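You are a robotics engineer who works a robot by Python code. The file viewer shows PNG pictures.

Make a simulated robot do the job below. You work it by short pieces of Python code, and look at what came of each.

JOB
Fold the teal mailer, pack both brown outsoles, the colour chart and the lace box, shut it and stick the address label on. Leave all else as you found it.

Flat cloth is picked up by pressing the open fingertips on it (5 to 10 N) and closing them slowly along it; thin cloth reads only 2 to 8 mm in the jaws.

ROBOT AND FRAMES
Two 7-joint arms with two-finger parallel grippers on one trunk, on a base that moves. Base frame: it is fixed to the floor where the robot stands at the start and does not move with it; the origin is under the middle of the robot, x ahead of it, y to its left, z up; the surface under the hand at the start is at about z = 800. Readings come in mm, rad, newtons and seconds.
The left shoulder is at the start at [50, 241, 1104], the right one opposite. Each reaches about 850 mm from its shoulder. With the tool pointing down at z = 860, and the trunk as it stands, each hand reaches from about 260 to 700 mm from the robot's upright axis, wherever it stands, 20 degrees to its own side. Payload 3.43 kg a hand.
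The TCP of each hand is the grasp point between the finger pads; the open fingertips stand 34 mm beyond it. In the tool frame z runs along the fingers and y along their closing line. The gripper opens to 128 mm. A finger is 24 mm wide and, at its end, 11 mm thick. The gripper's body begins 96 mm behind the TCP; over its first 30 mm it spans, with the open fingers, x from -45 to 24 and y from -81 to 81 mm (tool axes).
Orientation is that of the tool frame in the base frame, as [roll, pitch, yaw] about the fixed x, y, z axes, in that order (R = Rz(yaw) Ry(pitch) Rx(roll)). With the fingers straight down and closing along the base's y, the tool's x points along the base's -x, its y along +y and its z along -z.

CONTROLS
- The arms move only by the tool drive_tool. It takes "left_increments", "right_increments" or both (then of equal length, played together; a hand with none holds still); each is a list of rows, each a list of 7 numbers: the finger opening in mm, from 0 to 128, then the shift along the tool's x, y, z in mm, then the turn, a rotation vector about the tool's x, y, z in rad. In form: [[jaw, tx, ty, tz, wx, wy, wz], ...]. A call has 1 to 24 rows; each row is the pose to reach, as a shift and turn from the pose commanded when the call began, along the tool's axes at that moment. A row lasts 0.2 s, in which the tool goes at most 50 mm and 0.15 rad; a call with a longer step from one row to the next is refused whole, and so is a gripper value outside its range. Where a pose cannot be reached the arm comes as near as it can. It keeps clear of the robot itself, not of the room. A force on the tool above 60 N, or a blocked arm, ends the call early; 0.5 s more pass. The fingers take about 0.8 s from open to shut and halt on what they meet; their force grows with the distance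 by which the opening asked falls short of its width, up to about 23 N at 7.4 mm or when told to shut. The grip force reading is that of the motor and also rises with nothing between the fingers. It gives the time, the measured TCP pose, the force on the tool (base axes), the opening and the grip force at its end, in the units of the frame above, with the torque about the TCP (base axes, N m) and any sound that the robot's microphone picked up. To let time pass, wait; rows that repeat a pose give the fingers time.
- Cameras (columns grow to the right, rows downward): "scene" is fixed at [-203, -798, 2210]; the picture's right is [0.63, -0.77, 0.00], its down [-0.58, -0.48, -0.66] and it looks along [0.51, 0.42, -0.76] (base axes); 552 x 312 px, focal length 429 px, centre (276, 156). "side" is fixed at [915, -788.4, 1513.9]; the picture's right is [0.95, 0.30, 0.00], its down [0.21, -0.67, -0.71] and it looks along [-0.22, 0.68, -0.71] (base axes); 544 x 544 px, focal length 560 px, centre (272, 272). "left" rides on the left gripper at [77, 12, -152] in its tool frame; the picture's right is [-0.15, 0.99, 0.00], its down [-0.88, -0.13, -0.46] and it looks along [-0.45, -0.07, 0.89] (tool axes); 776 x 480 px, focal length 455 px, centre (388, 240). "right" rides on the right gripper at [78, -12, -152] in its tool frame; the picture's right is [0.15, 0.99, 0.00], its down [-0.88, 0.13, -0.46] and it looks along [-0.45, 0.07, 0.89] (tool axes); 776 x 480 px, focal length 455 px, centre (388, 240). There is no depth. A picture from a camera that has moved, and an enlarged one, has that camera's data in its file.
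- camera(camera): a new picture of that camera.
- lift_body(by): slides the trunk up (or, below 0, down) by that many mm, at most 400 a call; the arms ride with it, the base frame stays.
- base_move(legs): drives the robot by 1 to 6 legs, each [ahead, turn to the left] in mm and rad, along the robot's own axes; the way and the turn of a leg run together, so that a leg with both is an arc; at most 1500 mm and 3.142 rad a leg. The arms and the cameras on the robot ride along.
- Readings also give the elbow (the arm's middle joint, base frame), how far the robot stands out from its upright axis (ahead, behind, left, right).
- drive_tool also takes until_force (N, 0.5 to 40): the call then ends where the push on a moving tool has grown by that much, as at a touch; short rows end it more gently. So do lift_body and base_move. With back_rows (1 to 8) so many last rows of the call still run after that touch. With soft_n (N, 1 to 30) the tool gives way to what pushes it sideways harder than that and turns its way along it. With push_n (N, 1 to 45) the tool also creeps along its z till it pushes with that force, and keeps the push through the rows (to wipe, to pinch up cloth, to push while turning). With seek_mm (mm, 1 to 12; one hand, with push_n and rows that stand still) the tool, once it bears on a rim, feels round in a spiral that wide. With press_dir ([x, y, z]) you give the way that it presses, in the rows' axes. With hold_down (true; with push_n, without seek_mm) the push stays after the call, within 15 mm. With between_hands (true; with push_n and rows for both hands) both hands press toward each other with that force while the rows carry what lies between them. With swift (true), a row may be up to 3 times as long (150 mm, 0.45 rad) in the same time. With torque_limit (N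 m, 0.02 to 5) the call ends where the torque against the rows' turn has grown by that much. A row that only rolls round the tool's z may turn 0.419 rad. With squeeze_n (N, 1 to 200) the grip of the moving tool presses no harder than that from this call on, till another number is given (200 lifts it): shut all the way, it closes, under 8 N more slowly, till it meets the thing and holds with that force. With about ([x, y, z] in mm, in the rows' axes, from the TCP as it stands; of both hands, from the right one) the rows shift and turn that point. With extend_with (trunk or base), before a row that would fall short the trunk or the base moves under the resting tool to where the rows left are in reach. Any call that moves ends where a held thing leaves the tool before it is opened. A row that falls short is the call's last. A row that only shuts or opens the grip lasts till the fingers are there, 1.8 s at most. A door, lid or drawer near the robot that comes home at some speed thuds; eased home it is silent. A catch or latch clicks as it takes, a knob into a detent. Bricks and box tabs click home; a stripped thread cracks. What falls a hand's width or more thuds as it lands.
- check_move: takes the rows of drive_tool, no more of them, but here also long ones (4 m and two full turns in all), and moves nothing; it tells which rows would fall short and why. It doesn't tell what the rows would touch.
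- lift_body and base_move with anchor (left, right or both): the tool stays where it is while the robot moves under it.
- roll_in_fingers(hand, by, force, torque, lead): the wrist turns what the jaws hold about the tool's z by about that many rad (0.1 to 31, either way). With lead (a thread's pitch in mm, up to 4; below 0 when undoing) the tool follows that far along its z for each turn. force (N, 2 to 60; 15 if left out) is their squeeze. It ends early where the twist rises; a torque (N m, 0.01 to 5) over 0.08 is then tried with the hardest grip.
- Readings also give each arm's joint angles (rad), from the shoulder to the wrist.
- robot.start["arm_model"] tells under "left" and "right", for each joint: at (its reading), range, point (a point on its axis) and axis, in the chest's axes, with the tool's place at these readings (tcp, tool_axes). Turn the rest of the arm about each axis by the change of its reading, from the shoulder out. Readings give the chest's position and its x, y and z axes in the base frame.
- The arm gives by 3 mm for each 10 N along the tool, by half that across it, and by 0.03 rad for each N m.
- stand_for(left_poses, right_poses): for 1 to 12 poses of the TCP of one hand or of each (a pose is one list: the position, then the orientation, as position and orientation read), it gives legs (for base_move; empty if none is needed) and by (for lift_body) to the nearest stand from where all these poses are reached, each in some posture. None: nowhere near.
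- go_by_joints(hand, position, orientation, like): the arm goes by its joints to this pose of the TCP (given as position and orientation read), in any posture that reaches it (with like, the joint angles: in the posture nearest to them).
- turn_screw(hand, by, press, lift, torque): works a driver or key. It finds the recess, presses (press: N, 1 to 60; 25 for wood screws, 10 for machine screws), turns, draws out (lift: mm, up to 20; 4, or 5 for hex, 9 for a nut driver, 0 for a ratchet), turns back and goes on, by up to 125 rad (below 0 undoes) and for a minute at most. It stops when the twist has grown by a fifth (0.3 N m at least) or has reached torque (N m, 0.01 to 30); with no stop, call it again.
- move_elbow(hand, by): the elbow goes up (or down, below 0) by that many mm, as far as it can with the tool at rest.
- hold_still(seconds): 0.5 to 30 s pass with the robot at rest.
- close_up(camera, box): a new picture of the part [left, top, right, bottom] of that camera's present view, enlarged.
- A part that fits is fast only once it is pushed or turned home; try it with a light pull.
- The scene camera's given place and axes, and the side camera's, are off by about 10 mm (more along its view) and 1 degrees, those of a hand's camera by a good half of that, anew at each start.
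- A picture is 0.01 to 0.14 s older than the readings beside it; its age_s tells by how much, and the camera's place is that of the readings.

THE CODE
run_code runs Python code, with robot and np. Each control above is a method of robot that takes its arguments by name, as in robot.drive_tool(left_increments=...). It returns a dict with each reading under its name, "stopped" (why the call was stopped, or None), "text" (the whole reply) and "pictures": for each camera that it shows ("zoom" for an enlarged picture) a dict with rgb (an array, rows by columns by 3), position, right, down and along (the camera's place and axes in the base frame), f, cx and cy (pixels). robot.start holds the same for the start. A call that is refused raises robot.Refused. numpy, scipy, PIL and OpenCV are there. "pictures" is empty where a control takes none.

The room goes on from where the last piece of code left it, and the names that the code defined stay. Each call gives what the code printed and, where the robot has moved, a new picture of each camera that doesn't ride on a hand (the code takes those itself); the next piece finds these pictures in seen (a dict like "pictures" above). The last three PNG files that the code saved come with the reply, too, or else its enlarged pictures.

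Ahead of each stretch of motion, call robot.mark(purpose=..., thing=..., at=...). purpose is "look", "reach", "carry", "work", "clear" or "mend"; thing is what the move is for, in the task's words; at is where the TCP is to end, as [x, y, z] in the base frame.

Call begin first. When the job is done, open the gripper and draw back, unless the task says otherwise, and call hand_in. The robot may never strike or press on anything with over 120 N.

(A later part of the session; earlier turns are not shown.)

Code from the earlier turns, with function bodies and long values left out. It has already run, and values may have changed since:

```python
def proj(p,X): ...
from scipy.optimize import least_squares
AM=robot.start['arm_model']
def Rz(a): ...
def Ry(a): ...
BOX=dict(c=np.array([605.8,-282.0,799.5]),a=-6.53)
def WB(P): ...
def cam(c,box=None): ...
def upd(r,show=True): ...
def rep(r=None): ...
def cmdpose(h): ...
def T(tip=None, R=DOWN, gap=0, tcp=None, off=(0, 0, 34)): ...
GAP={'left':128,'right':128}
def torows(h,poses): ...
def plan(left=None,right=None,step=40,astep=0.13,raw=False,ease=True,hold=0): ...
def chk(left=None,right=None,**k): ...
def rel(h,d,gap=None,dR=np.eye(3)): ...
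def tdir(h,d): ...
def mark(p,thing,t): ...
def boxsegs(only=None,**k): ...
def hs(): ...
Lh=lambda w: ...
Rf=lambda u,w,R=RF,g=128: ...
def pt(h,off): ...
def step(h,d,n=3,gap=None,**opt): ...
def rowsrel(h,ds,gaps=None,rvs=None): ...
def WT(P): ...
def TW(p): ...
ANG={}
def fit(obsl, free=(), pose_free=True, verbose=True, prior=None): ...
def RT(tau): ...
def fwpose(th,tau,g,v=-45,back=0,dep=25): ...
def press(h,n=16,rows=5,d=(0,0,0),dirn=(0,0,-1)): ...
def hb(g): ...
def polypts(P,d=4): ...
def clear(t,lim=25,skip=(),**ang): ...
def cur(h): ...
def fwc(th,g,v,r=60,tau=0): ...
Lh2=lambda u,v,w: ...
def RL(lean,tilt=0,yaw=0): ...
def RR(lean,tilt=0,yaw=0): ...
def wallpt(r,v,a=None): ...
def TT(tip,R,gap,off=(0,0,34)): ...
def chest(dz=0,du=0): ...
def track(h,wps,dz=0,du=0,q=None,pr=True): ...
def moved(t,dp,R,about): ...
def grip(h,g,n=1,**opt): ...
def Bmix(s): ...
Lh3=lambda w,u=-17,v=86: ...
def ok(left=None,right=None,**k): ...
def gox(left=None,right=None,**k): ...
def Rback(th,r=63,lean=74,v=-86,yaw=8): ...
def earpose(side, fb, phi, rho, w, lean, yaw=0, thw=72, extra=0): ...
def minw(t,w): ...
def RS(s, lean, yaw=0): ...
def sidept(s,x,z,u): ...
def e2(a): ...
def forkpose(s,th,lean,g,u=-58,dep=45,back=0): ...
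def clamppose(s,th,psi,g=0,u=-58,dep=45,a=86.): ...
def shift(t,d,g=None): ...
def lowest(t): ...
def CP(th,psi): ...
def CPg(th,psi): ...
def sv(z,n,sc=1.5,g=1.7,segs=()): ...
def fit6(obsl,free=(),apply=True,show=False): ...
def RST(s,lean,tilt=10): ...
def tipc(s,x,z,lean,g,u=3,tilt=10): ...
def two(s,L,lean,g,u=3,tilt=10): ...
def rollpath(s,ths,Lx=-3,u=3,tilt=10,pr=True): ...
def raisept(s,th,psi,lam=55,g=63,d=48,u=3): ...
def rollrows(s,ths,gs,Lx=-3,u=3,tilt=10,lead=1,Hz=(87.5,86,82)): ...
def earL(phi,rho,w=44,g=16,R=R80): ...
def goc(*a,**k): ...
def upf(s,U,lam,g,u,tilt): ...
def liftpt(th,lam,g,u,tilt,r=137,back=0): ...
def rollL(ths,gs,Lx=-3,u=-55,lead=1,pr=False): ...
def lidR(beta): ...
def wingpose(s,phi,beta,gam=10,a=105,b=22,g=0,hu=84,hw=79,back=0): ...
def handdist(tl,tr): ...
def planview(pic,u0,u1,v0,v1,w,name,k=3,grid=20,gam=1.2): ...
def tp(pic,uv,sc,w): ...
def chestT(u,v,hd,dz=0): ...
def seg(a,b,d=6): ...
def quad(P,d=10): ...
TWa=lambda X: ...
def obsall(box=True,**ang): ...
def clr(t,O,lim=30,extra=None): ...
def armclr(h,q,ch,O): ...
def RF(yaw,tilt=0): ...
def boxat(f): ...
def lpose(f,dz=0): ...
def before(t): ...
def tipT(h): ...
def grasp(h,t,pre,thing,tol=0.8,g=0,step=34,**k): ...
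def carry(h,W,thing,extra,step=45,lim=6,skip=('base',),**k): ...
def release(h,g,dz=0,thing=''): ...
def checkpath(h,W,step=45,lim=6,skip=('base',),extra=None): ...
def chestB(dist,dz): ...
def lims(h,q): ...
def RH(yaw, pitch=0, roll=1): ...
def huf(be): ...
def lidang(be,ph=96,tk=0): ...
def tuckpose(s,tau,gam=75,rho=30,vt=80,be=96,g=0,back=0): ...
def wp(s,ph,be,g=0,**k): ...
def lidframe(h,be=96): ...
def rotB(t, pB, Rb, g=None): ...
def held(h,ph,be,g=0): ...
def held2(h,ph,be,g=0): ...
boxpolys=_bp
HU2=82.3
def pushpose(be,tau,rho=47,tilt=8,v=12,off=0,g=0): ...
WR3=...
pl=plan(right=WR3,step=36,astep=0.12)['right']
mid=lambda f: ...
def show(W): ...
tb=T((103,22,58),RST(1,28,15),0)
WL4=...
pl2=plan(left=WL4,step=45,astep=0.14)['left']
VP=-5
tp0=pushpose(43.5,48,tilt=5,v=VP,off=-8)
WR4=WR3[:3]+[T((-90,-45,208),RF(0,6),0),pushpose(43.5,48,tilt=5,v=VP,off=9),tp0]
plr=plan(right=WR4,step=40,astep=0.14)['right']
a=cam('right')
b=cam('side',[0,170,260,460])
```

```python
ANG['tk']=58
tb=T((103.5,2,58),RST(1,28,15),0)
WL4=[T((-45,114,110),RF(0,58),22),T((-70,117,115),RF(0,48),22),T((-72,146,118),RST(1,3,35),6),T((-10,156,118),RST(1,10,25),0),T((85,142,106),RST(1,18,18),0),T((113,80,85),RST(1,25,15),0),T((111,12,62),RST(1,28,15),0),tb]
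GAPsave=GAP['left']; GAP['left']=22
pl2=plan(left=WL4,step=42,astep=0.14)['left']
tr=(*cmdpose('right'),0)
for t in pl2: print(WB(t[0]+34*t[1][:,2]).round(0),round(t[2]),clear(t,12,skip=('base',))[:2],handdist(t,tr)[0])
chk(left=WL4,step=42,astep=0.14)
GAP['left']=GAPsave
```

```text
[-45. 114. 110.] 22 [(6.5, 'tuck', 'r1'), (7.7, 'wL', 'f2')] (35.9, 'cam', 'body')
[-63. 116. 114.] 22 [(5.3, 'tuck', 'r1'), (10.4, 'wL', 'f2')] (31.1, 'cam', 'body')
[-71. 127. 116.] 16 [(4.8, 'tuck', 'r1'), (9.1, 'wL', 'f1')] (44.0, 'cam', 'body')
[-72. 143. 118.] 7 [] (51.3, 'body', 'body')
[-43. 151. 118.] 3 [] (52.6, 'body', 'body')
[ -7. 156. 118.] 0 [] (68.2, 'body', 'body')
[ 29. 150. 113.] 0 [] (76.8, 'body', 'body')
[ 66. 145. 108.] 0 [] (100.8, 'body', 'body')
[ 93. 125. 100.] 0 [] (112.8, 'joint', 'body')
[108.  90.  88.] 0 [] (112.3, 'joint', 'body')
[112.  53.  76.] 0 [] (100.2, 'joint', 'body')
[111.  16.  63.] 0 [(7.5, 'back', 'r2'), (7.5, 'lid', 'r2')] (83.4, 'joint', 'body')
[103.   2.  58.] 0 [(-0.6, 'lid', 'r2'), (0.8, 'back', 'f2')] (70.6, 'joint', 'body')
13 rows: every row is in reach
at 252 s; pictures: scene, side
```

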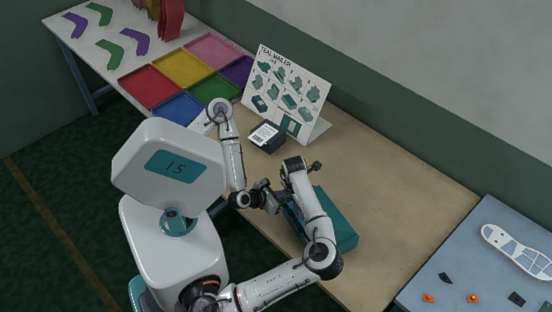

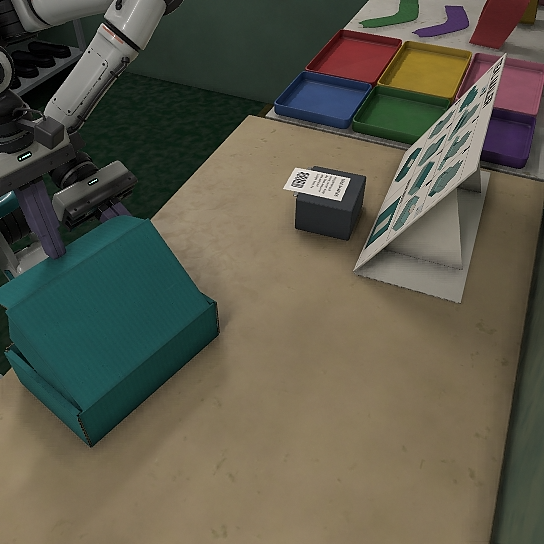

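```python
tb=T((105,2,58),RST(1,28,15),0)
WL4=[T((-45,114,109),RF(0,59),22),T((-72,116,113),RF(0,51),22),T((-73,146,117),RST(1,3,37),6),T((-10,156,118),RST(1,10,25),0),T((85,143,106),RST(1,18,18),0),T((114,80,85),RST(1,25,15),0),T((112,12,62),RST(1,28,15),0),tb]
GAP['left']=22; ok(left=WL4,step=42,astep=0.14)
mark('clear','mailer lid wing',WL4[2])
grip('left',22)
mark('reach','mailer back wall',tb)
goc(left=WL4,step=42,astep=0.14)
a=cam('right'); sv(a,'r.png',1.3,1.3,boxsegs(only=('tuck','lid','front'),**ANG))
c=cam('left'); sv(c,'l.png',1.3,1.3,boxsegs(only=('back','lid'),**ANG))
b=cam('side',[0,170,260,460]); sv(b,'s.png',1.3,1.5,boxsegs(only=('tuck','lid','back'),**ANG))
```

```text
t 252.5 stopped: None | left joints allow a turn about the tool's z of: [5.585, -0.873]
  l tcp [-49.1 114.1 120.6] tip [-19.6 114.8 103.7] F [-0.4 -0.1  0.3] T [ 0.02 -0.01 -0.01] gap 22.2 0.0 z [ 0.87  0.02 -0.5 ] q [ 1.91  0.36 -2.35  2.29 -2.74  1.46  2.36]
  r tcp [-93.3  -5.9 209.8] tip [-90.4  -5.9 175.9] F [0.2 0.9 1.5] T [-0.01 -0.02  0.01] gap 0.1 18.3 z [ 0.09 -0.   -1.  ] q [ 1.92  0.22 -1.69  1.59 -1.32  1.51  1.34]
t 255.7 stopped: None | left joints allow a turn about the tool's z of: [3.665, -2.618]
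  l tcp [96.9 17.7 87.1] tip [105.7   2.3  58.1] F [-0.3  0.4  0.8] T [-0.01 -0.01  0.  ] gap 0.2 18.5 z [ 0.26 -0.45 -0.85] q [ 1.61  0.31 -1.86  1.11 -1.2   0.82  0.73]
  r tcp [-93.4  -5.8 209.7] tip [-90.5  -5.8 175.8] F [-0.3 -0.   1. ] T [-0.01 -0.03 -0.01] gap 0.1 18.1 z [ 0.09 -0.   -1.  ] q [ 1.92  0.22 -1.69  1.59 -1.32  1.51  1.35]
at 256 s; pictures: scene, side, r.png, l.png, s.png
```

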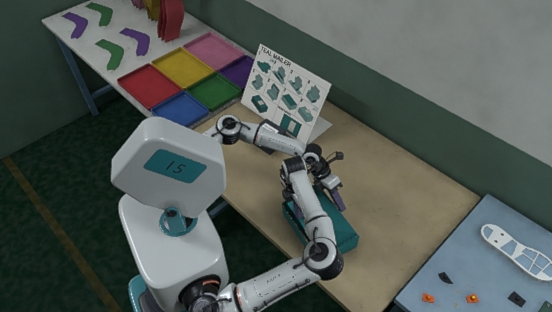

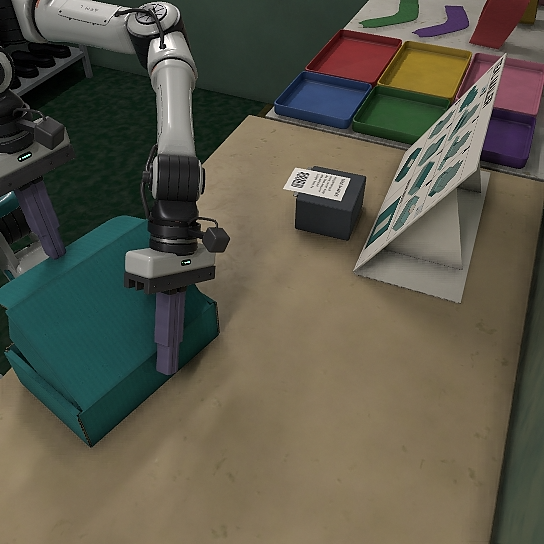

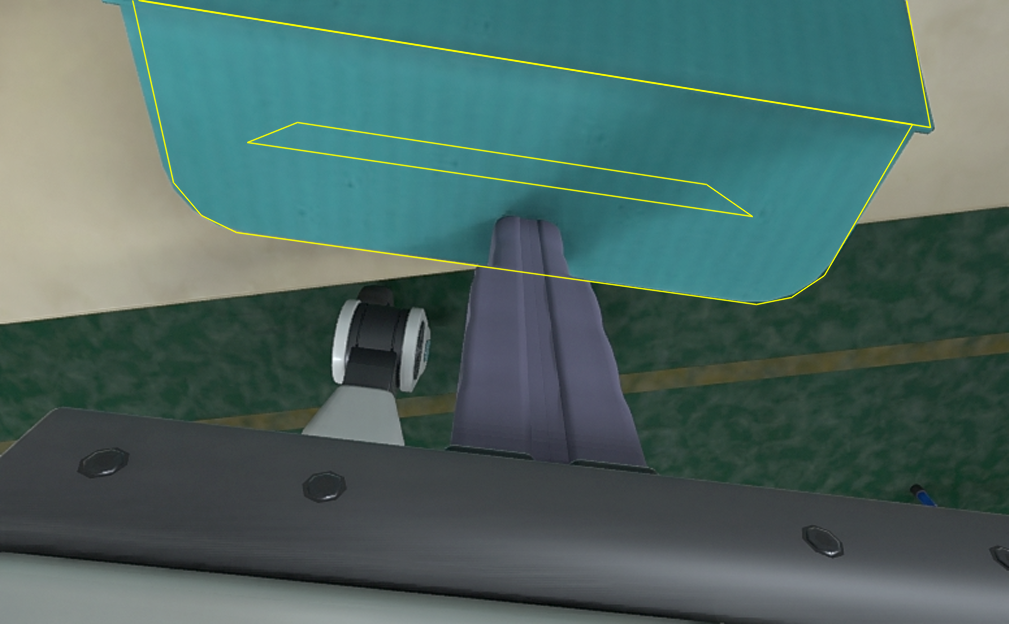

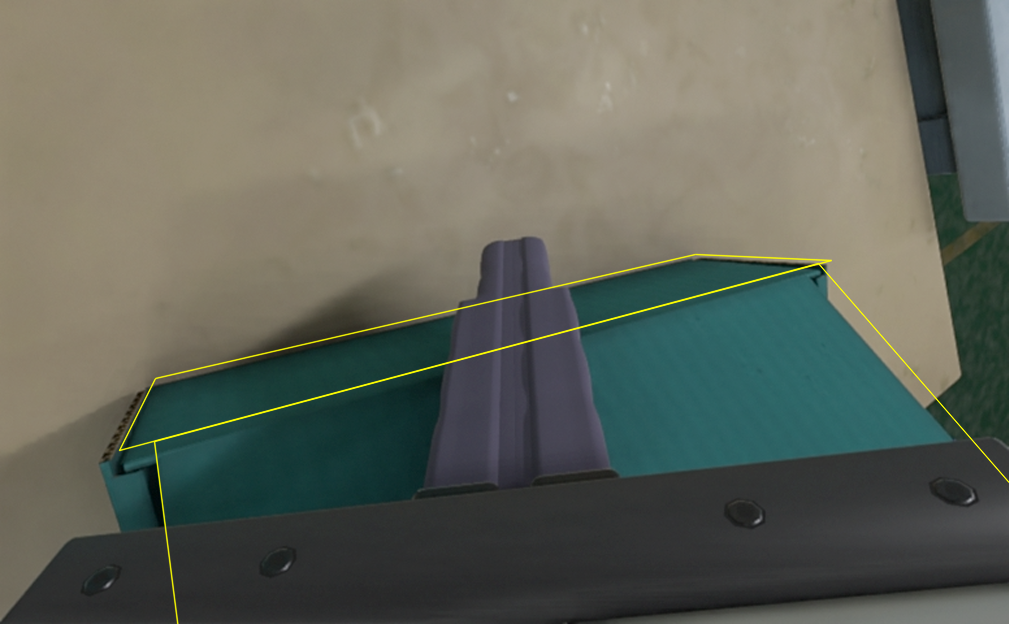

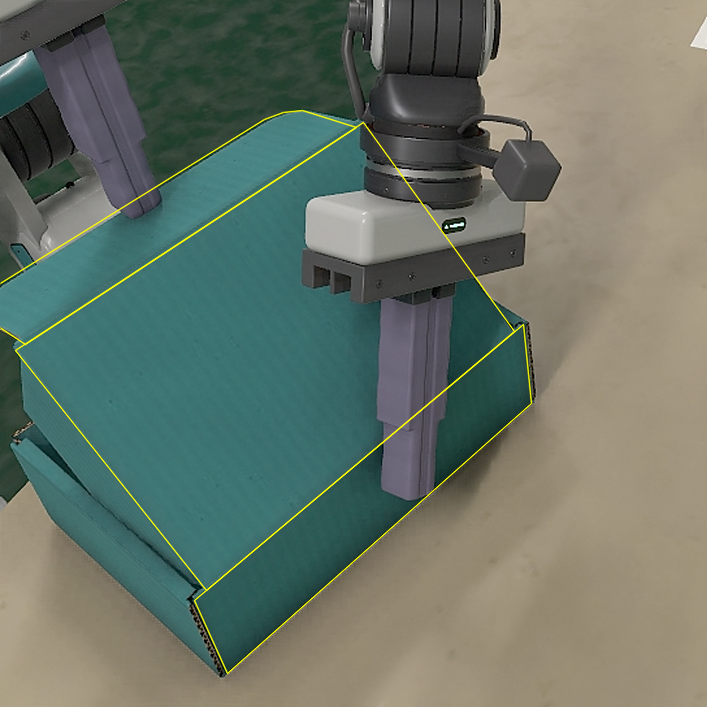

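```python
RHO=48.5
PP=lambda be,tau,ti=8: pushpose(be,tau,rho=RHO,tilt=ti,v=VP)
W=[PP(39,64,5),PP(34,72,6),PP(30,80,7),PP(27.5,89,8)]
for t in W: print(WB(t[0]+34*t[1][:,2]).round(1))
mark('work','mailer lid and tuck flap',W[-1])
goc(right=W,step=13)
a=cam('right'); ANG.update(lidang(27.5,90,89)); print(ANG['bw'],ANG['lid']); sv(a,'r.png',1.3,1.3,boxsegs(only=('tuck','lid','front'),**ANG))
b=cam('side',[0,200,240,460]); sv(b,'s.png',1.3,1.5,boxsegs(only=('tuck','lid','back'),**ANG))
```

```text
[-95.7  -5.  157.2]
[-98.4  -5.  136.4]
[-97.3  -5.  119.4]
[-92.7  -5.  107.5]
t 257.5 stopped: None | right joints allow a turn about the tool's z of: [1.571, -4.363]
  l tcp [97.1 18.1 87.5] tip [105.9   2.6  58.5] F [ 0.3 -0.1 -0.7] T [0.04 0.01 0.03] gap 0.2 17.8 z [ 0.26 -0.45 -0.85] q [ 1.61  0.31 -1.86  1.1  -1.2   0.82  0.73]
  r tcp [-97.8  -3.8 140.8] tip [-93.1  -3.9 107.1] F [-1.9  0.4  1.2] T [-0.    0.03 -0.04] gap 0.1 17.5 z [ 0.14 -0.   -0.99] q [ 1.83  0.22 -1.78  1.7  -1.48  1.38  1.46]
90.0 62.5
at 258 s; pictures: scene, side, r.png, s.png
```

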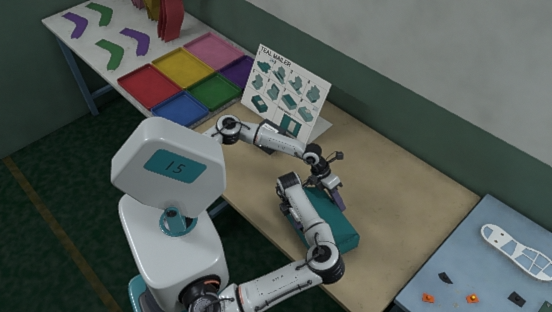

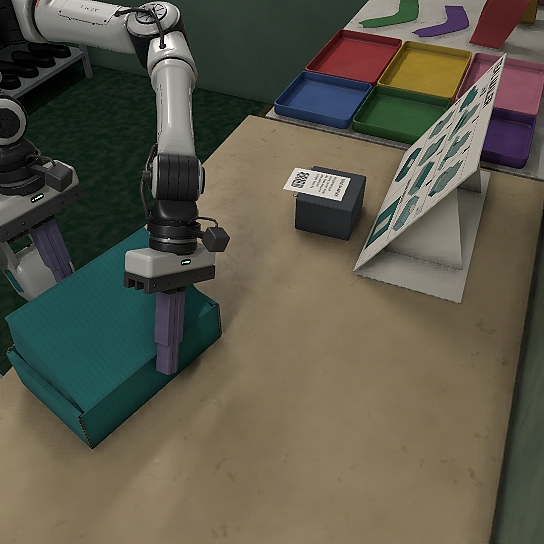

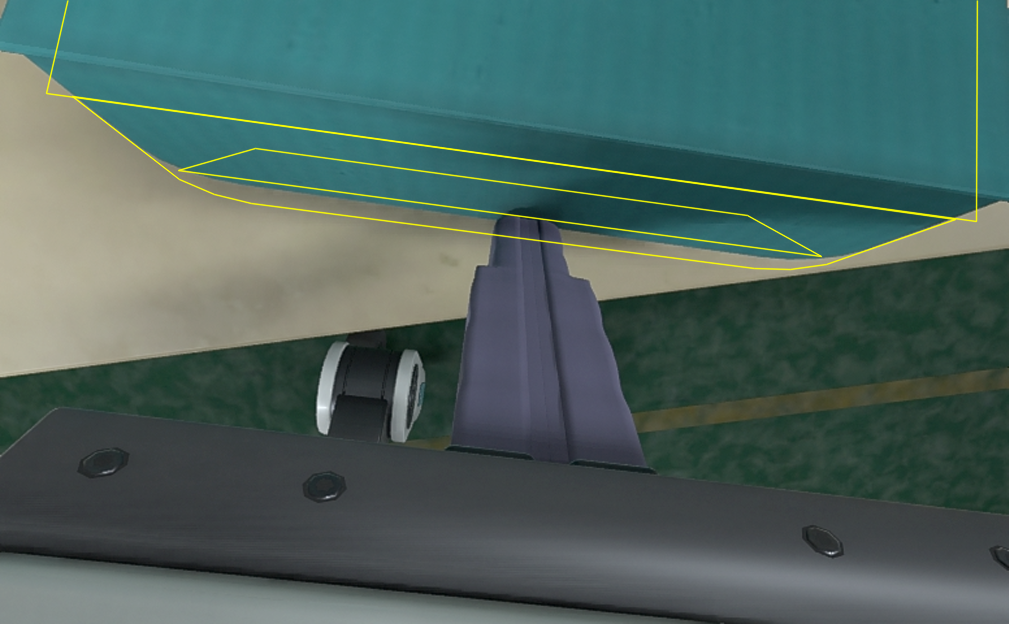

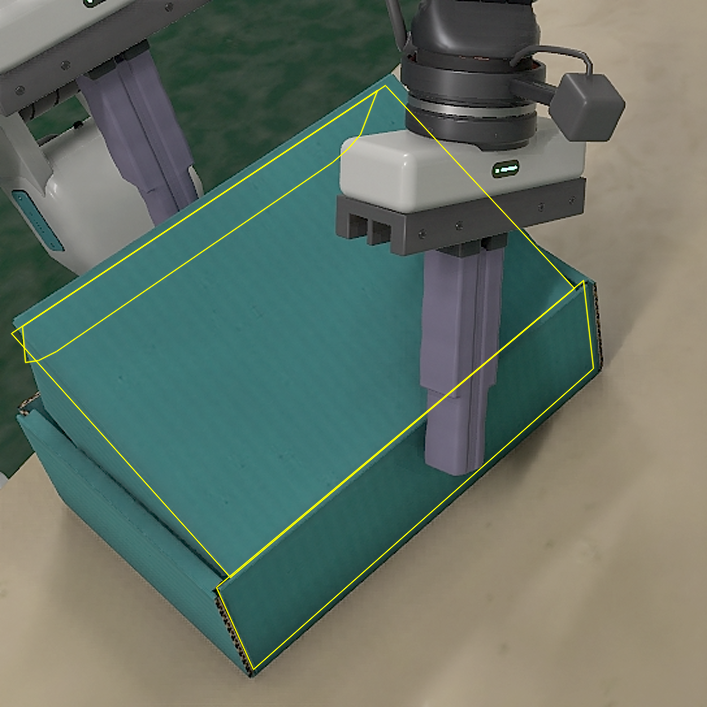

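```python
aR=cam('right'); sv(aR,'r.png',1.5,1.3)
z=cam('right',[330,110,480,230]); sv(z,'z.png',1.2,1.5)
bS=cam('side',[0,200,240,460]); sv(bS,'s.png',1.6,1.5)
print(bS['rgb'].shape,z['rgb'].shape)
```

```text
(544, 544, 3) (480, 776, 3)
at 258 s; pictures: r.png, z.png, s.png
```

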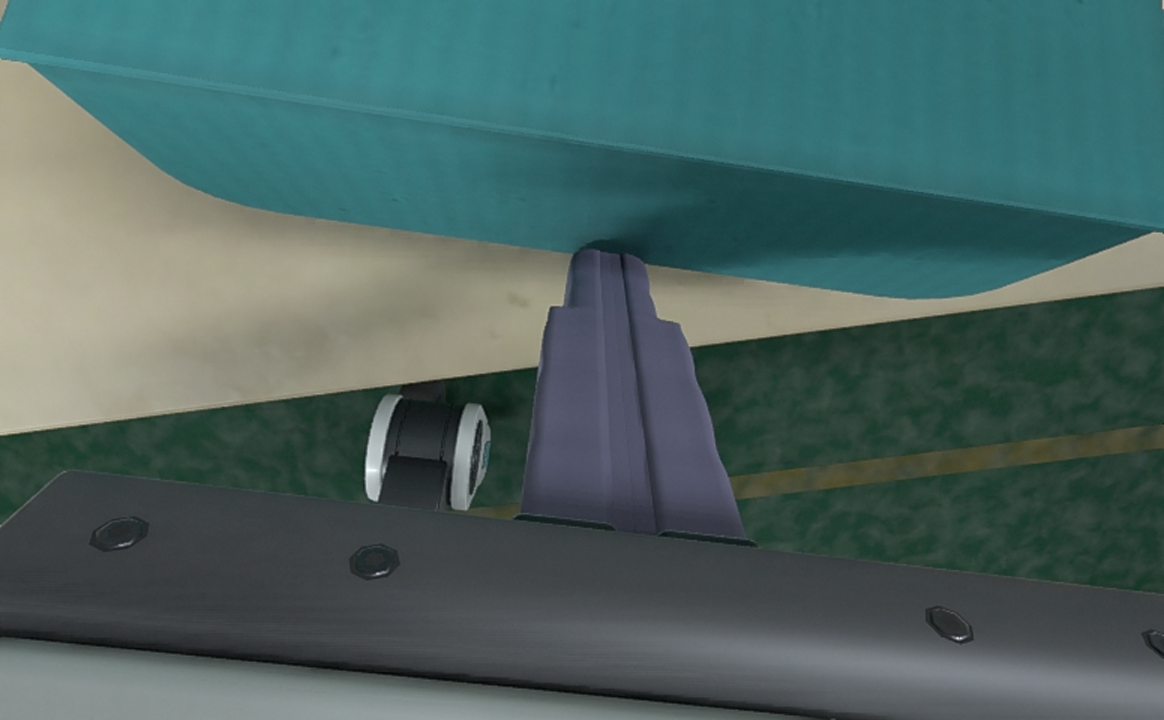

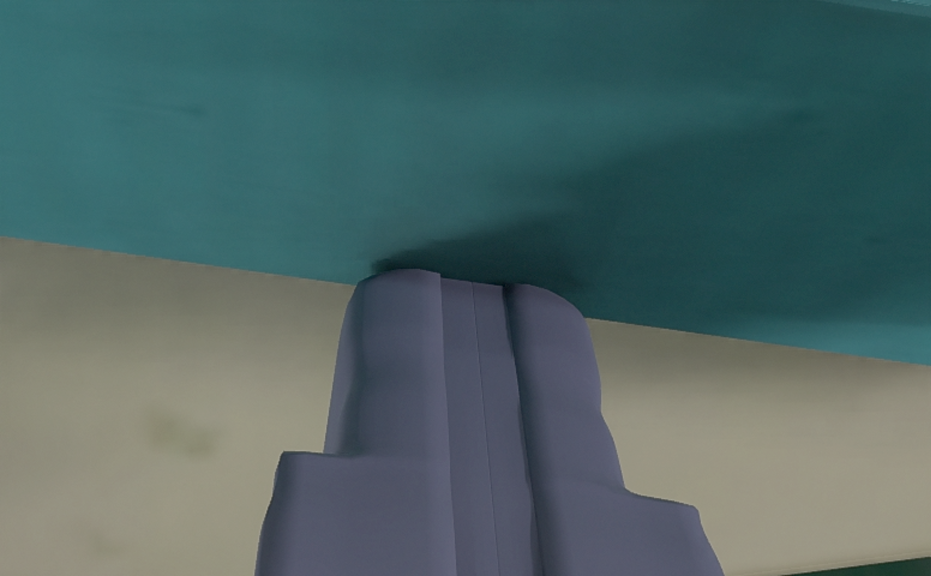

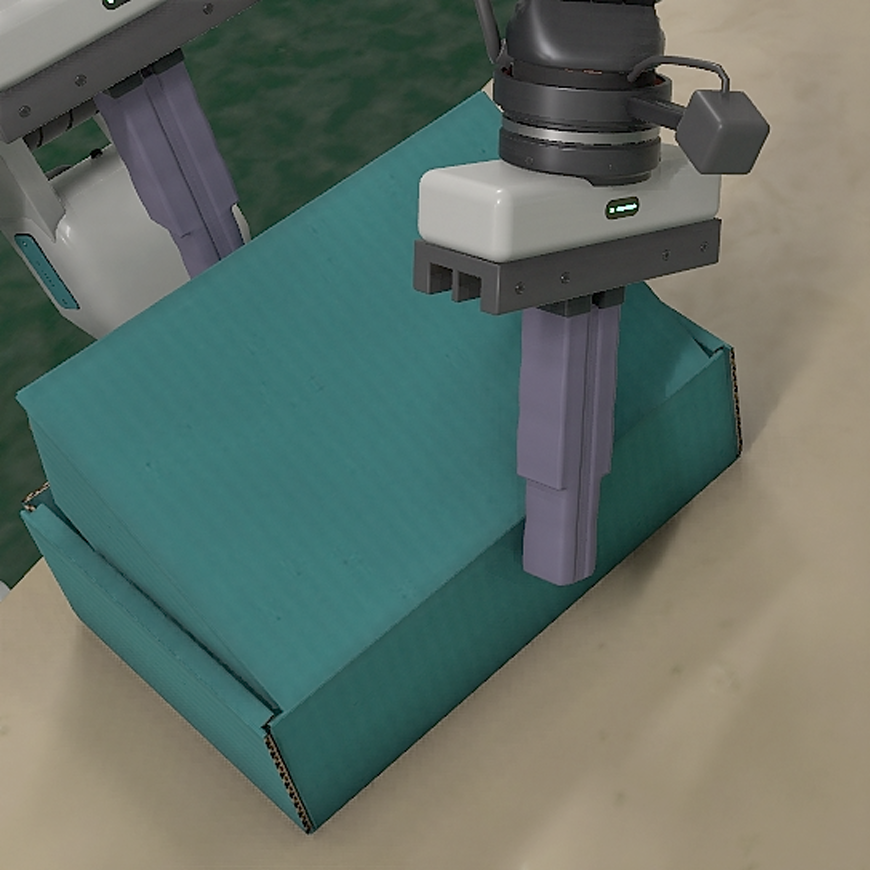

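```python
def fitlt(aR,crease,edge,side=(),sc=1.5,apply=True,bS=None,scS=1.6):
    x0=np.r_[BOX['c'][:2],BOX['a'],ANG['lid'],ANG['tk']]
    def dl(pic,A,B,uv):
        a,b=proj(pic,A),proj(pic,B); d=(b-a)/np.linalg.norm(b-a); e=np.array(uv)-a
        return (d[0]*e[1]-d[1]*e[0])*(((A+B)/2-pic['position'])@pic['along'])/pic['f']
    def f(x):
        pol=boxpolys(**dict(ANG,lid=x[3],tk=x[4])); W=lambda p:np.r_[x[:2],800]+Rz(x[2])@p; o=[]
        for uv in crease: o.append(dl(aR,W(pol['lid'][1]),W(pol['lid'][2]),np.array(uv)/sc))
        for uv in edge: o.append(dl(aR,W(pol['tuck'][3]),W(pol['tuck'][4]),np.array(uv)/sc))
        for uv,pn,i in side:
            X=W(pol[pn][i]); o+=list((proj(bS,X)-np.array(uv)/scS)*((X-bS['position'])@bS['along'])/bS['f'])
        return np.r_[o,(x-x0)*0.01]
    s=least_squares(f,x0); x=s.x
    print('box shift',WB(np.r_[x[:2],800]).round(1),'dyaw',round(x[2]-BOX['a'],2),'beta',round(90-x[3],1),'tau',round(x[4],1),'res',s.fun[:-5].round(1))
    if apply: BOX['c']=np.r_[x[:2],800]; BOX['a']=x[2]; ANG.update(lid=x[3],tk=x[4])
    return x
BOX0=dict(BOX)
x=fitlt(aR,[(100,68),(600,144),(1100,218)],[(330,218),(560,251),(860,293)],[((311,830),'back',0),((740,456),'back',3),((267,724),'back',1),((728,350),'back',2),((18,398),'lid',1),((485,94),'lid',2)],bS=bS,apply=False)
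# reference: the same features on the earlier picture were within ~1.5 mm
C=pt('right',(11.5,0,33.5)); print('contact',C)
```

```text
box shift [2.9 0.9 0. ] dyaw -0.73 beta 31.6 tau 92.4 res [-0.7 -0.3  0.5 -0.2 -0.1  0.3  1.  -1.9 -2.   0.7  0.4  0.4 -1.4 -0.1  0.5  0.6  1.   0.7]
contact [-81.8   -3.89 109.18]
at 258 s; pictures: none, as the robot has not moved
```

```python
BOX['c']=np.r_[x[:2],800]; BOX['a']=x[2]; ANG.update(lid=x[3],tk=x[4])
def lidpose(be,a=60,v=12,off=0,lean=45,tilt=5):
    P=np.array([HU2,v,79.])+Ry(be)@np.array([-a,0,1.5+off])
    return T(P,RST(1,lean,tilt),0,off=(-10.5,-9.5,32.5))
print(pt('left',(0,0,34)),pt('right',(11.5,0,33.5)))
WL5=[T((104,8,90),RST(1,33,13),0),lidpose(31.6,a=25,off=14,lean=40,tilt=8),lidpose(31.6,off=7),lidpose(28)]
tr=(*cmdpose('right'),0)
for t in plan(left=WL5,step=20,astep=0.1)['left']: print(WB(t[0]+34*t[1][:,2]).round(0),clear(t,12,skip=('base',))[:2],handdist(t,tr)[:2])
track('left',WL5+[lidpose(0)])
for be,tau,rho in[(26,104,50),(20,104,38)]:
    print(handdist(lidpose(be),pushpose(be,tau,rho=rho,tilt=10,v=VP))[:2])
```

```text
[103.02   3.04  58.53] [-84.59  -5.89 109.18]
[103.   5.  70.] [(4.0, 'back', 'f2'), (4.0, 'lid', 'f2')] [(54.5, 'joint', 'cam'), (64.1, 'wrist', 'cam')]
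[104.   8.  87.] [(9.4, 'back', 'f2'), (9.4, 'lid', 'f2')] [(66.7, 'joint', 'cam'), (72.5, 'wrist', 'cam')]
[ 92.   6. 100.] [(10.1, 'lid', 'f2')] [(69.4, 'body', 'cam'), (75.7, 'wrist', 'cam')]
[ 78.   5. 112.] [] [(67.0, 'body', 'cam'), (75.7, 'wrist', 'cam')]
[ 61.   5. 119.] [(8.9, 'lid', 'f2')] [(59.3, 'body', 'cam'), (74.5, 'wrist', 'cam')]
[ 45.   5. 121.] [(2.9, 'lid', 'f2'), (9.5, 'lid', 'f1')] [(53.9, 'body', 'cam'), (76.6, 'wrist', 'cam')]
[ 41.   5. 115.] [(-2.2, 'lid', 'f2'), (2.0, 'lid', 'f1')] [(55.5, 'body', 'cam'), (78.6, 'wrist', 'cam')]
   l err 0.0 q [ 1.6   0.35 -1.77  1.06 -1.1   0.89  0.6 ] elbow [-159.  284.  354.]
   l err 0.0 q [ 1.57  0.42 -1.68  1.1  -0.99  0.96  0.51] elbow [-160.  305.  345.]
   l err 0.0 q [ 1.54  0.52 -1.64  1.23 -0.93  0.96  0.5 ] elbow [-165.  336.  340.]
   l err 0.0 q [ 1.53  0.54 -1.65  1.26 -0.94  0.93  0.5 ] elbow [-166.  340.  336.]
   l err 0.0 q [ 1.48  0.55 -1.66  1.29 -0.96  0.88  0.49] elbow [-168.  344.  323.]
[(48.5, 'body', 'cam'), (68.4, 'motor', 'body')]
[(48.5, 'body', 'cam'), (66.3, 'motor', 'body')]
at 258 s; pictures: none, as the robot has not moved
```

```python
mark('work','mailer lid',WL5[-1])
goc(left=WL5,step=22,astep=0.1)
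aR=cam('right'); sv(aR,'r.png',1.5,1.3)
bS=cam('side',[0,200,240,460]); sv(bS,'s.png',1.6,1.5)
z=cam('scene',[270,170,370,270]); sv(z,'z.png',2,1.5)
```

```text
t 259.1 stopped: None | left joints allow a turn about the tool's z of: [3.665, -3.142]
  l tcp [ 37.   28.8 140.1] tip [ 40.2   4.7 116.3] F [4.5 0.  2.1] T [-0.01 -0.13  0.04] gap 0.2 18.4 z [ 0.1  -0.71 -0.7 ] q [ 1.55  0.55 -1.68  1.28 -0.91  0.91  0.5 ]
  r tcp [-100.7   -6.   141. ] tip [-96.1  -6.  107.3] F [-2.  -0.5  0.5] T [ 0.02  0.06 -0.01] gap 0.1 18.4 z [ 0.14 -0.   -0.99] q [ 1.84  0.22 -1.79  1.7  -1.46  1.37  1.46]
at 259 s; pictures: scene, side, r.png, s.png, z.png
```

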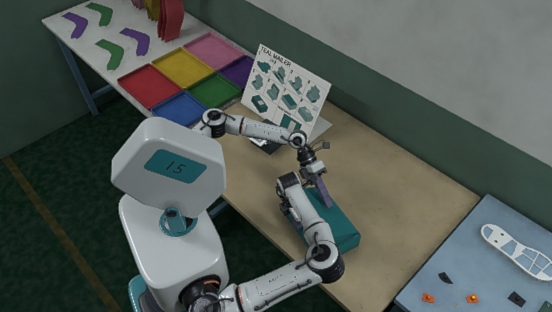

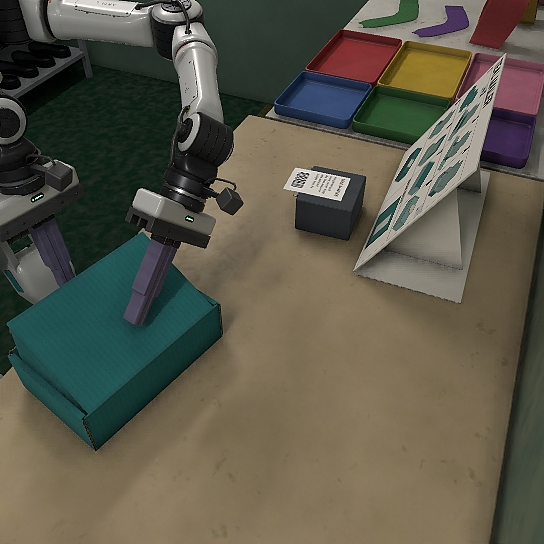

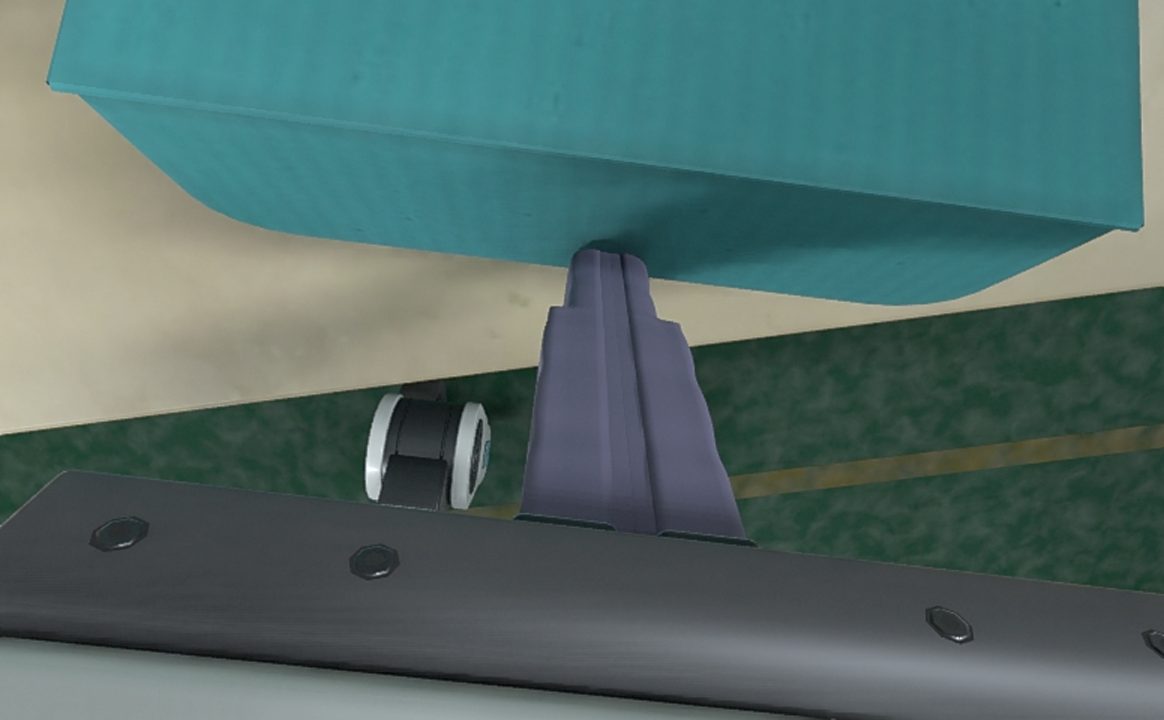

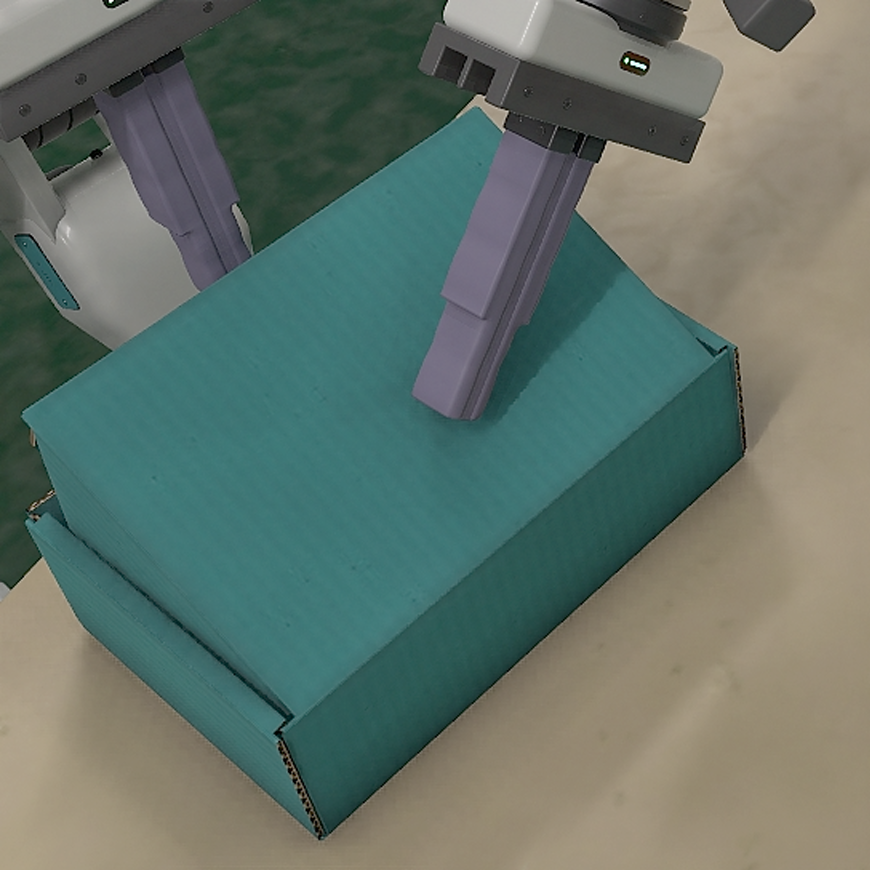

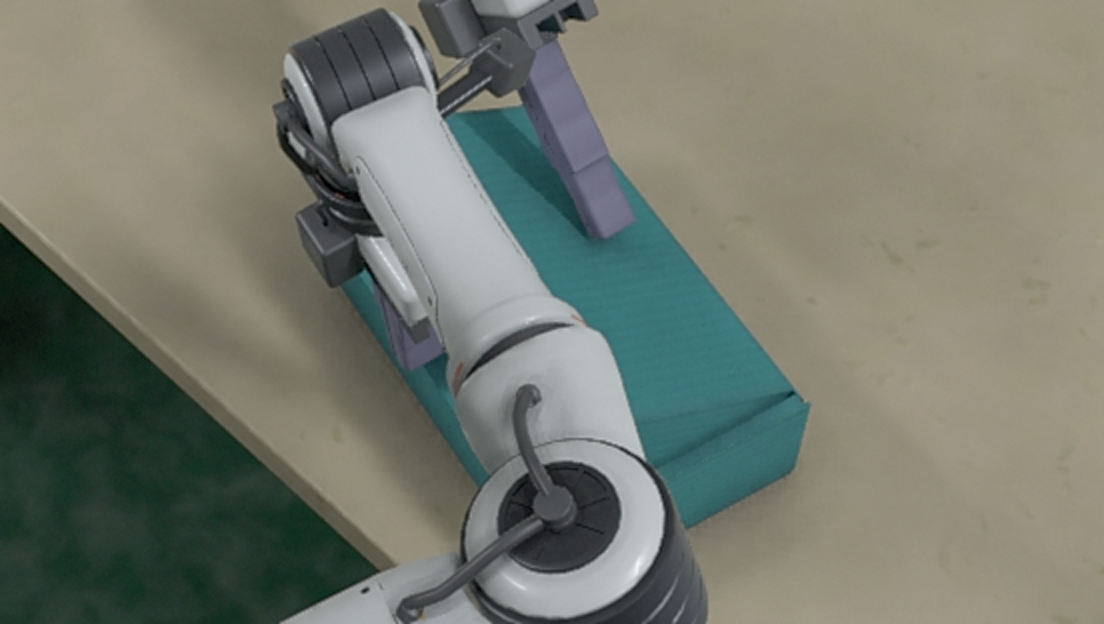

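```python
x=fitlt(aR,[(100,93),(600,158),(1100,221)],[(330,238),(560,266),(860,301)],[((322,837),'back',0),((744,455),'back',3),((279,733),'back',1),((731,349),'back',2),((25,415),'lid',1),((477,108),'lid',2)],bS=bS,apply=True)
C=pt('right',(11.5,0,33.5)); be=90-ANG['lid']; K=np.array([HU2,0,79])+Ry(be)@np.array([-157,0,0]); d=(C-K)[[0,2]]
print('contact',C,'rho',np.linalg.norm(d),'tau',be+np.degrees(np.arctan2(-d[1],-d[0]))+1.6)
print('left contact',pt('left',(-10.5,-9.5,32.5)), Ry(-be)@(pt('left',(-10.5,-9.5,32.5))-np.array([HU2,0,79])))
print('tuck tip',boxpolys(**ANG)['tuck'][3])
sv(bS,'s.png',1.6,1.5,boxsegs(only=('tuck','lid','back','front','oR','oL'),**ANG))
sv(aR,'r.png',1.5,1.3,boxsegs(only=('tuck','lid','front'),**ANG))
```

```text
box shift [ 3.  -0.3  0. ] dyaw 1.16 beta 27.3 tau 84.8 res [-1.  -0.7  0.1 -0.3 -0.2  0.4  1.1 -2.4 -2.7  0.7  0.4 -0.8 -1.5 -0.2 -0.3  1.5  1.6  0.9]
contact [-87.91  -3.73 109.35] rho 51.63751773218941 tau 82.44943962097042
left contact [ 26.83  11.52 109.9 ] [-63.46  11.52   2.06]
tuck tip [-94.65 -93.    91.86]
at 259 s; pictures: s.png, r.png
```

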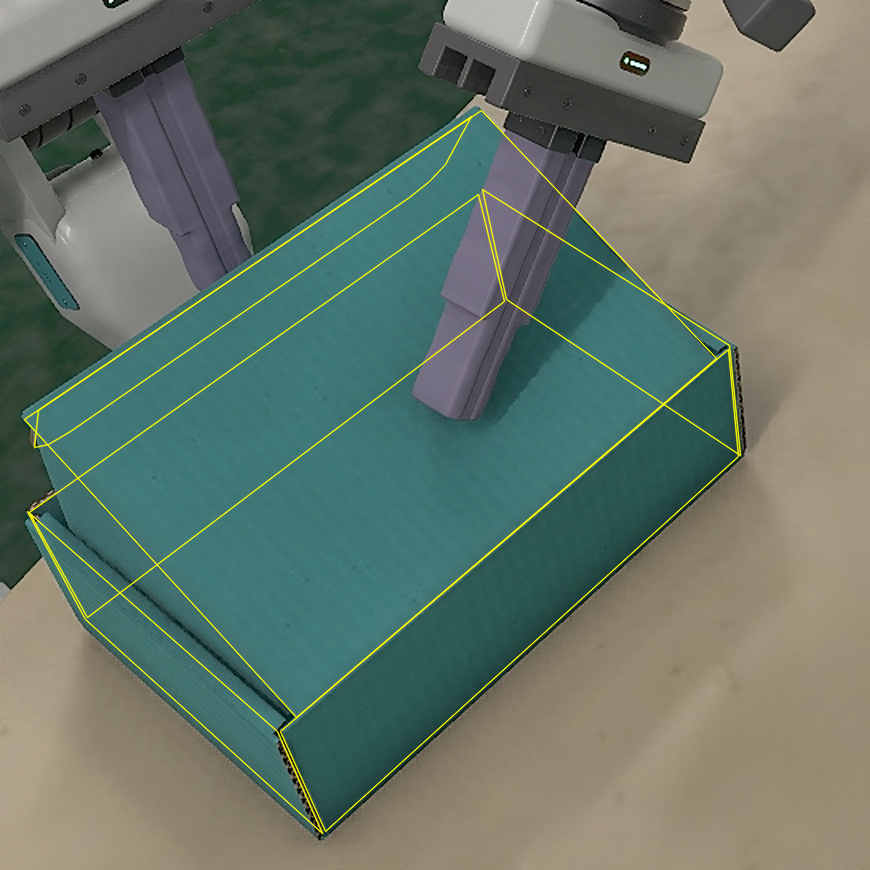

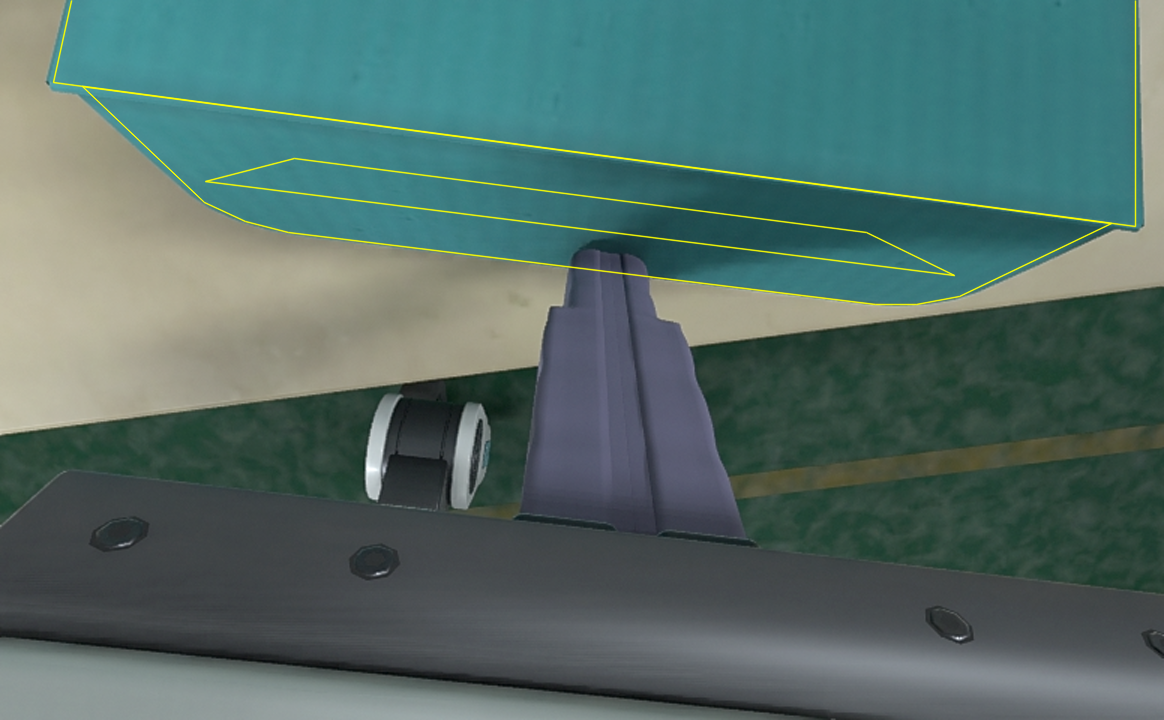

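```python
PP=lambda be,tau,ti=8,rho=51.5: pushpose(be,tau,rho=rho,tilt=ti,v=-4)
W=[PP(27.3,94,8),PP(27.3,106,8)]
mark('work','mailer tuck flap',W[-1])
goc(right=W,step=8)
aR=cam('right'); sv(aR,'r.png',1.5,1.3,boxsegs(only=('tuck','lid','front'),**dict(ANG,tk=106)))
bS=cam('side',[0,200,240,460]); sv(bS,'s.png',1.6,1.5,boxsegs(only=('lid','back'),**ANG))
```

```text
t 260.2 stopped: None | right joints allow a turn about the tool's z of: [1.571, -4.363]
  l tcp [ 34.3  28.3 139.6] tip [ 37.    4.2 115.8] F [3.5 1.2 1.2] T [-0.   -0.13  0.05] gap 0.2 17.8 z [ 0.08 -0.71 -0.7 ] q [ 1.55  0.55 -1.68  1.28 -0.91  0.91  0.5 ]
  r tcp [-85.4  -2.9 133.1] tip [-80.6  -2.8  99.4] F [-4.5 -0.3  0.5] T [-0.03  0.07 -0.04] gap 0.1 18.2 z [ 0.14  0.   -0.99] q [ 1.82  0.21 -1.8   1.63 -1.48  1.35  1.4 ]
at 260 s; pictures: scene, side, r.png, s.png
```

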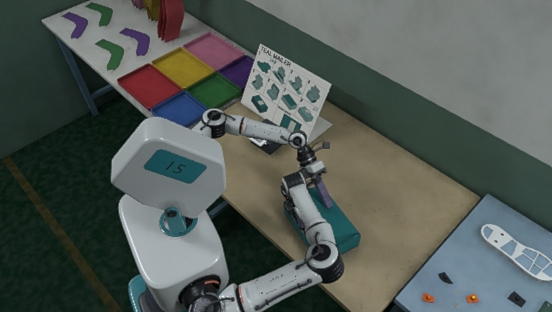

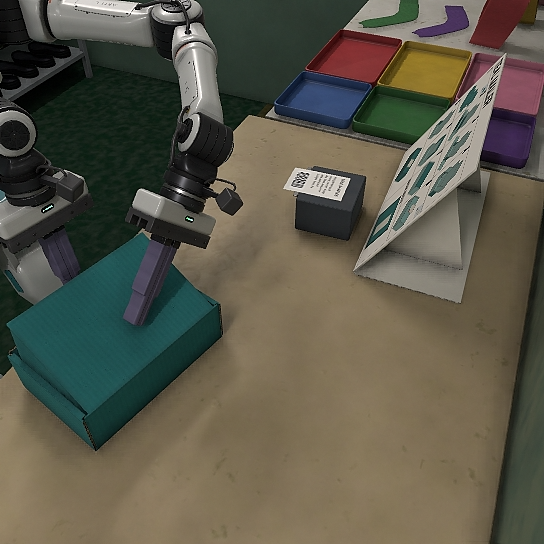

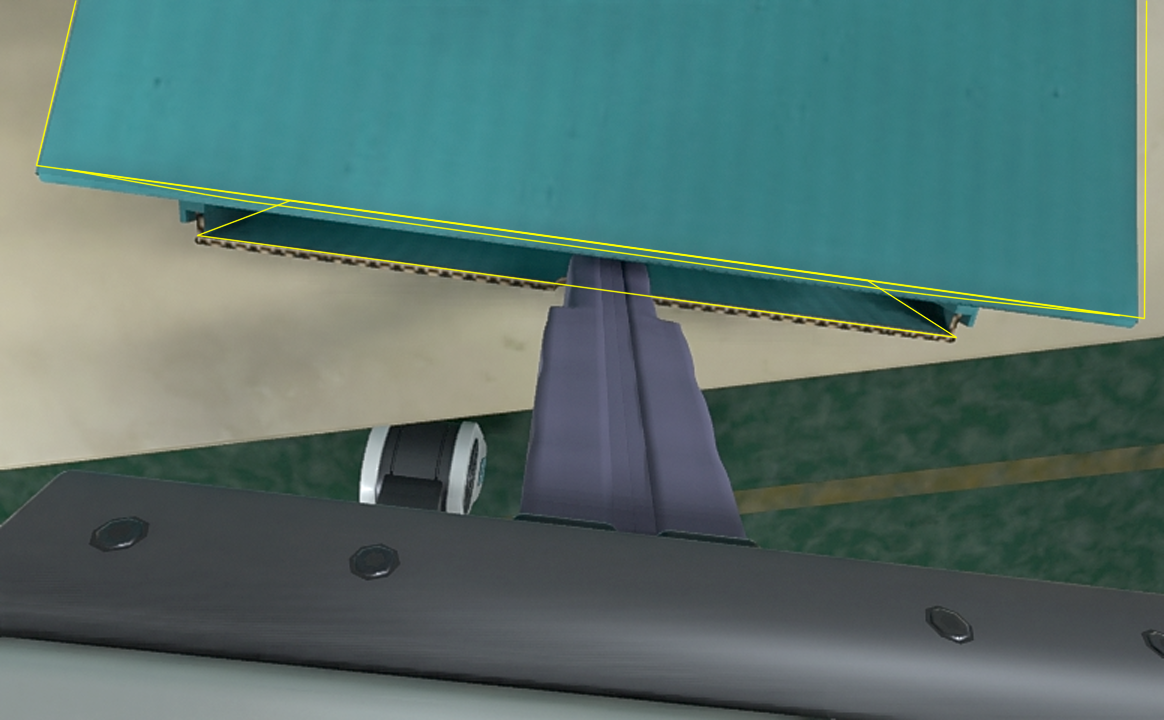

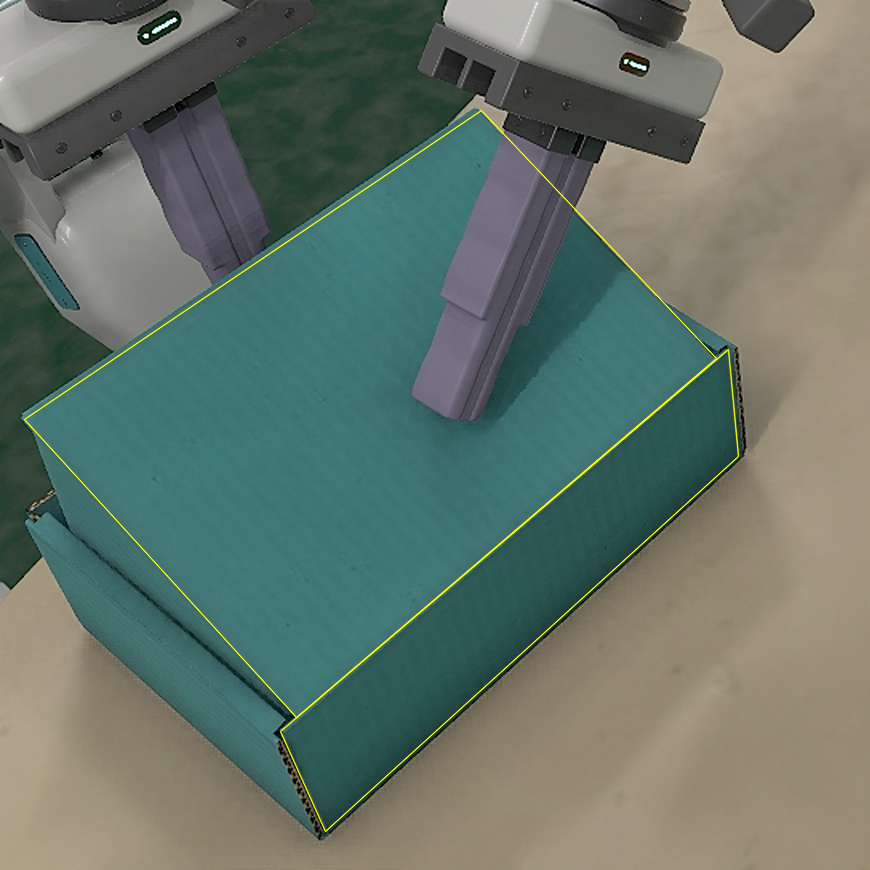

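```python
bes=[25.5,23.2,21,18,14,9.5,5.5,2.3,0.3]
LW=[lidpose(b,a=63.5,v=11.5,off=0.3) for b in bes]
p21=PP(21,104)
RW=[PP(25.5,105.5),PP(23.2,105),p21,shift(p21,(-9,0,2)),shift(p21,(-19,-4,14)),T((-104,-26,122),RST(-1,4,8),0),T((-100,-58,146),RST(-1,9,8),0),T((-94,-88,162),RST(-1,14,8),0),T((-90,-102,168),RST(-1,16,8),0)]
for l,r,b in zip(LW,RW,bes): print(b,WB(r[0]+34*r[1][:,2]).round(0),clear(r,8,skip=('base','tuck'),lid=90-b)[:2],handdist(l,r)[0])
mark('work','mailer lid',LW[-1])
goc(left=LW,right=RW,raw=True)
ANG.update(lid=89,tk=85)
aR=cam('right'); sv(aR,'r.png',1.5,1.3,boxsegs(only=('lid','front'),**ANG))
bS=cam('side',[0,230,240,470]); sv(bS,'s.png',1.6,1.5)
z=cam('scene',[270,170,370,270]); sv(z,'z.png',1.6,1.5)
```

```text
25.5 [-81.  -4.  94.] [] (39.9, 'body', 'cam')
23.2 [-82.  -4.  88.] [] (37.5, 'body', 'cam')
21 [-83.  -4.  82.] [(5.3, 'front', 'f1'), (5.3, 'front', 'f2')] (35.1, 'body', 'cam')
18 [-92.  -4.  84.] [] (41.0, 'body', 'cam')
14 [-102.   -8.   96.] [] (57.3, 'body', 'cam')
9.5 [-104.  -26.  122.] [] (99.1, 'body', 'body')
5.5 [-100.  -58.  146.] [] (121.2, 'r1', 'f2')
2.3 [-94. -88. 162.] [] (140.1, 'r1', 'f2')
0.3 [ -90. -102.  168.] [] (150.2, 'r1', 'f2')
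t 262.5 stopped: None | left joints allow a turn about the tool's z of: [3.665, -3.142] / right joints allow a turn about the tool's z of: [2.269, -4.189]
  l tcp [ 27.4  28.1 114.9] tip [30.3  4.1 91. ] F [0.9 1.8 5.9] T [-0.1  -0.02  0.  ] gap 0.2 17.6 z [ 0.09 -0.7  -0.7 ] q [ 1.51  0.56 -1.7   1.31 -0.94  0.85  0.51]
  r tcp [ -94.5 -112.5  200.6] tip [ -89.6 -103.1  168.3] F [-0.4 -0.7  0.5] T [ 0.    0.02 -0.04] gap 0.1 17.9 z [ 0.14  0.27 -0.95] q [ 1.85  0.76 -1.66  1.92 -1.37  1.28  1.18]
at 263 s; pictures: scene, side, r.png, s.png, z.png
```

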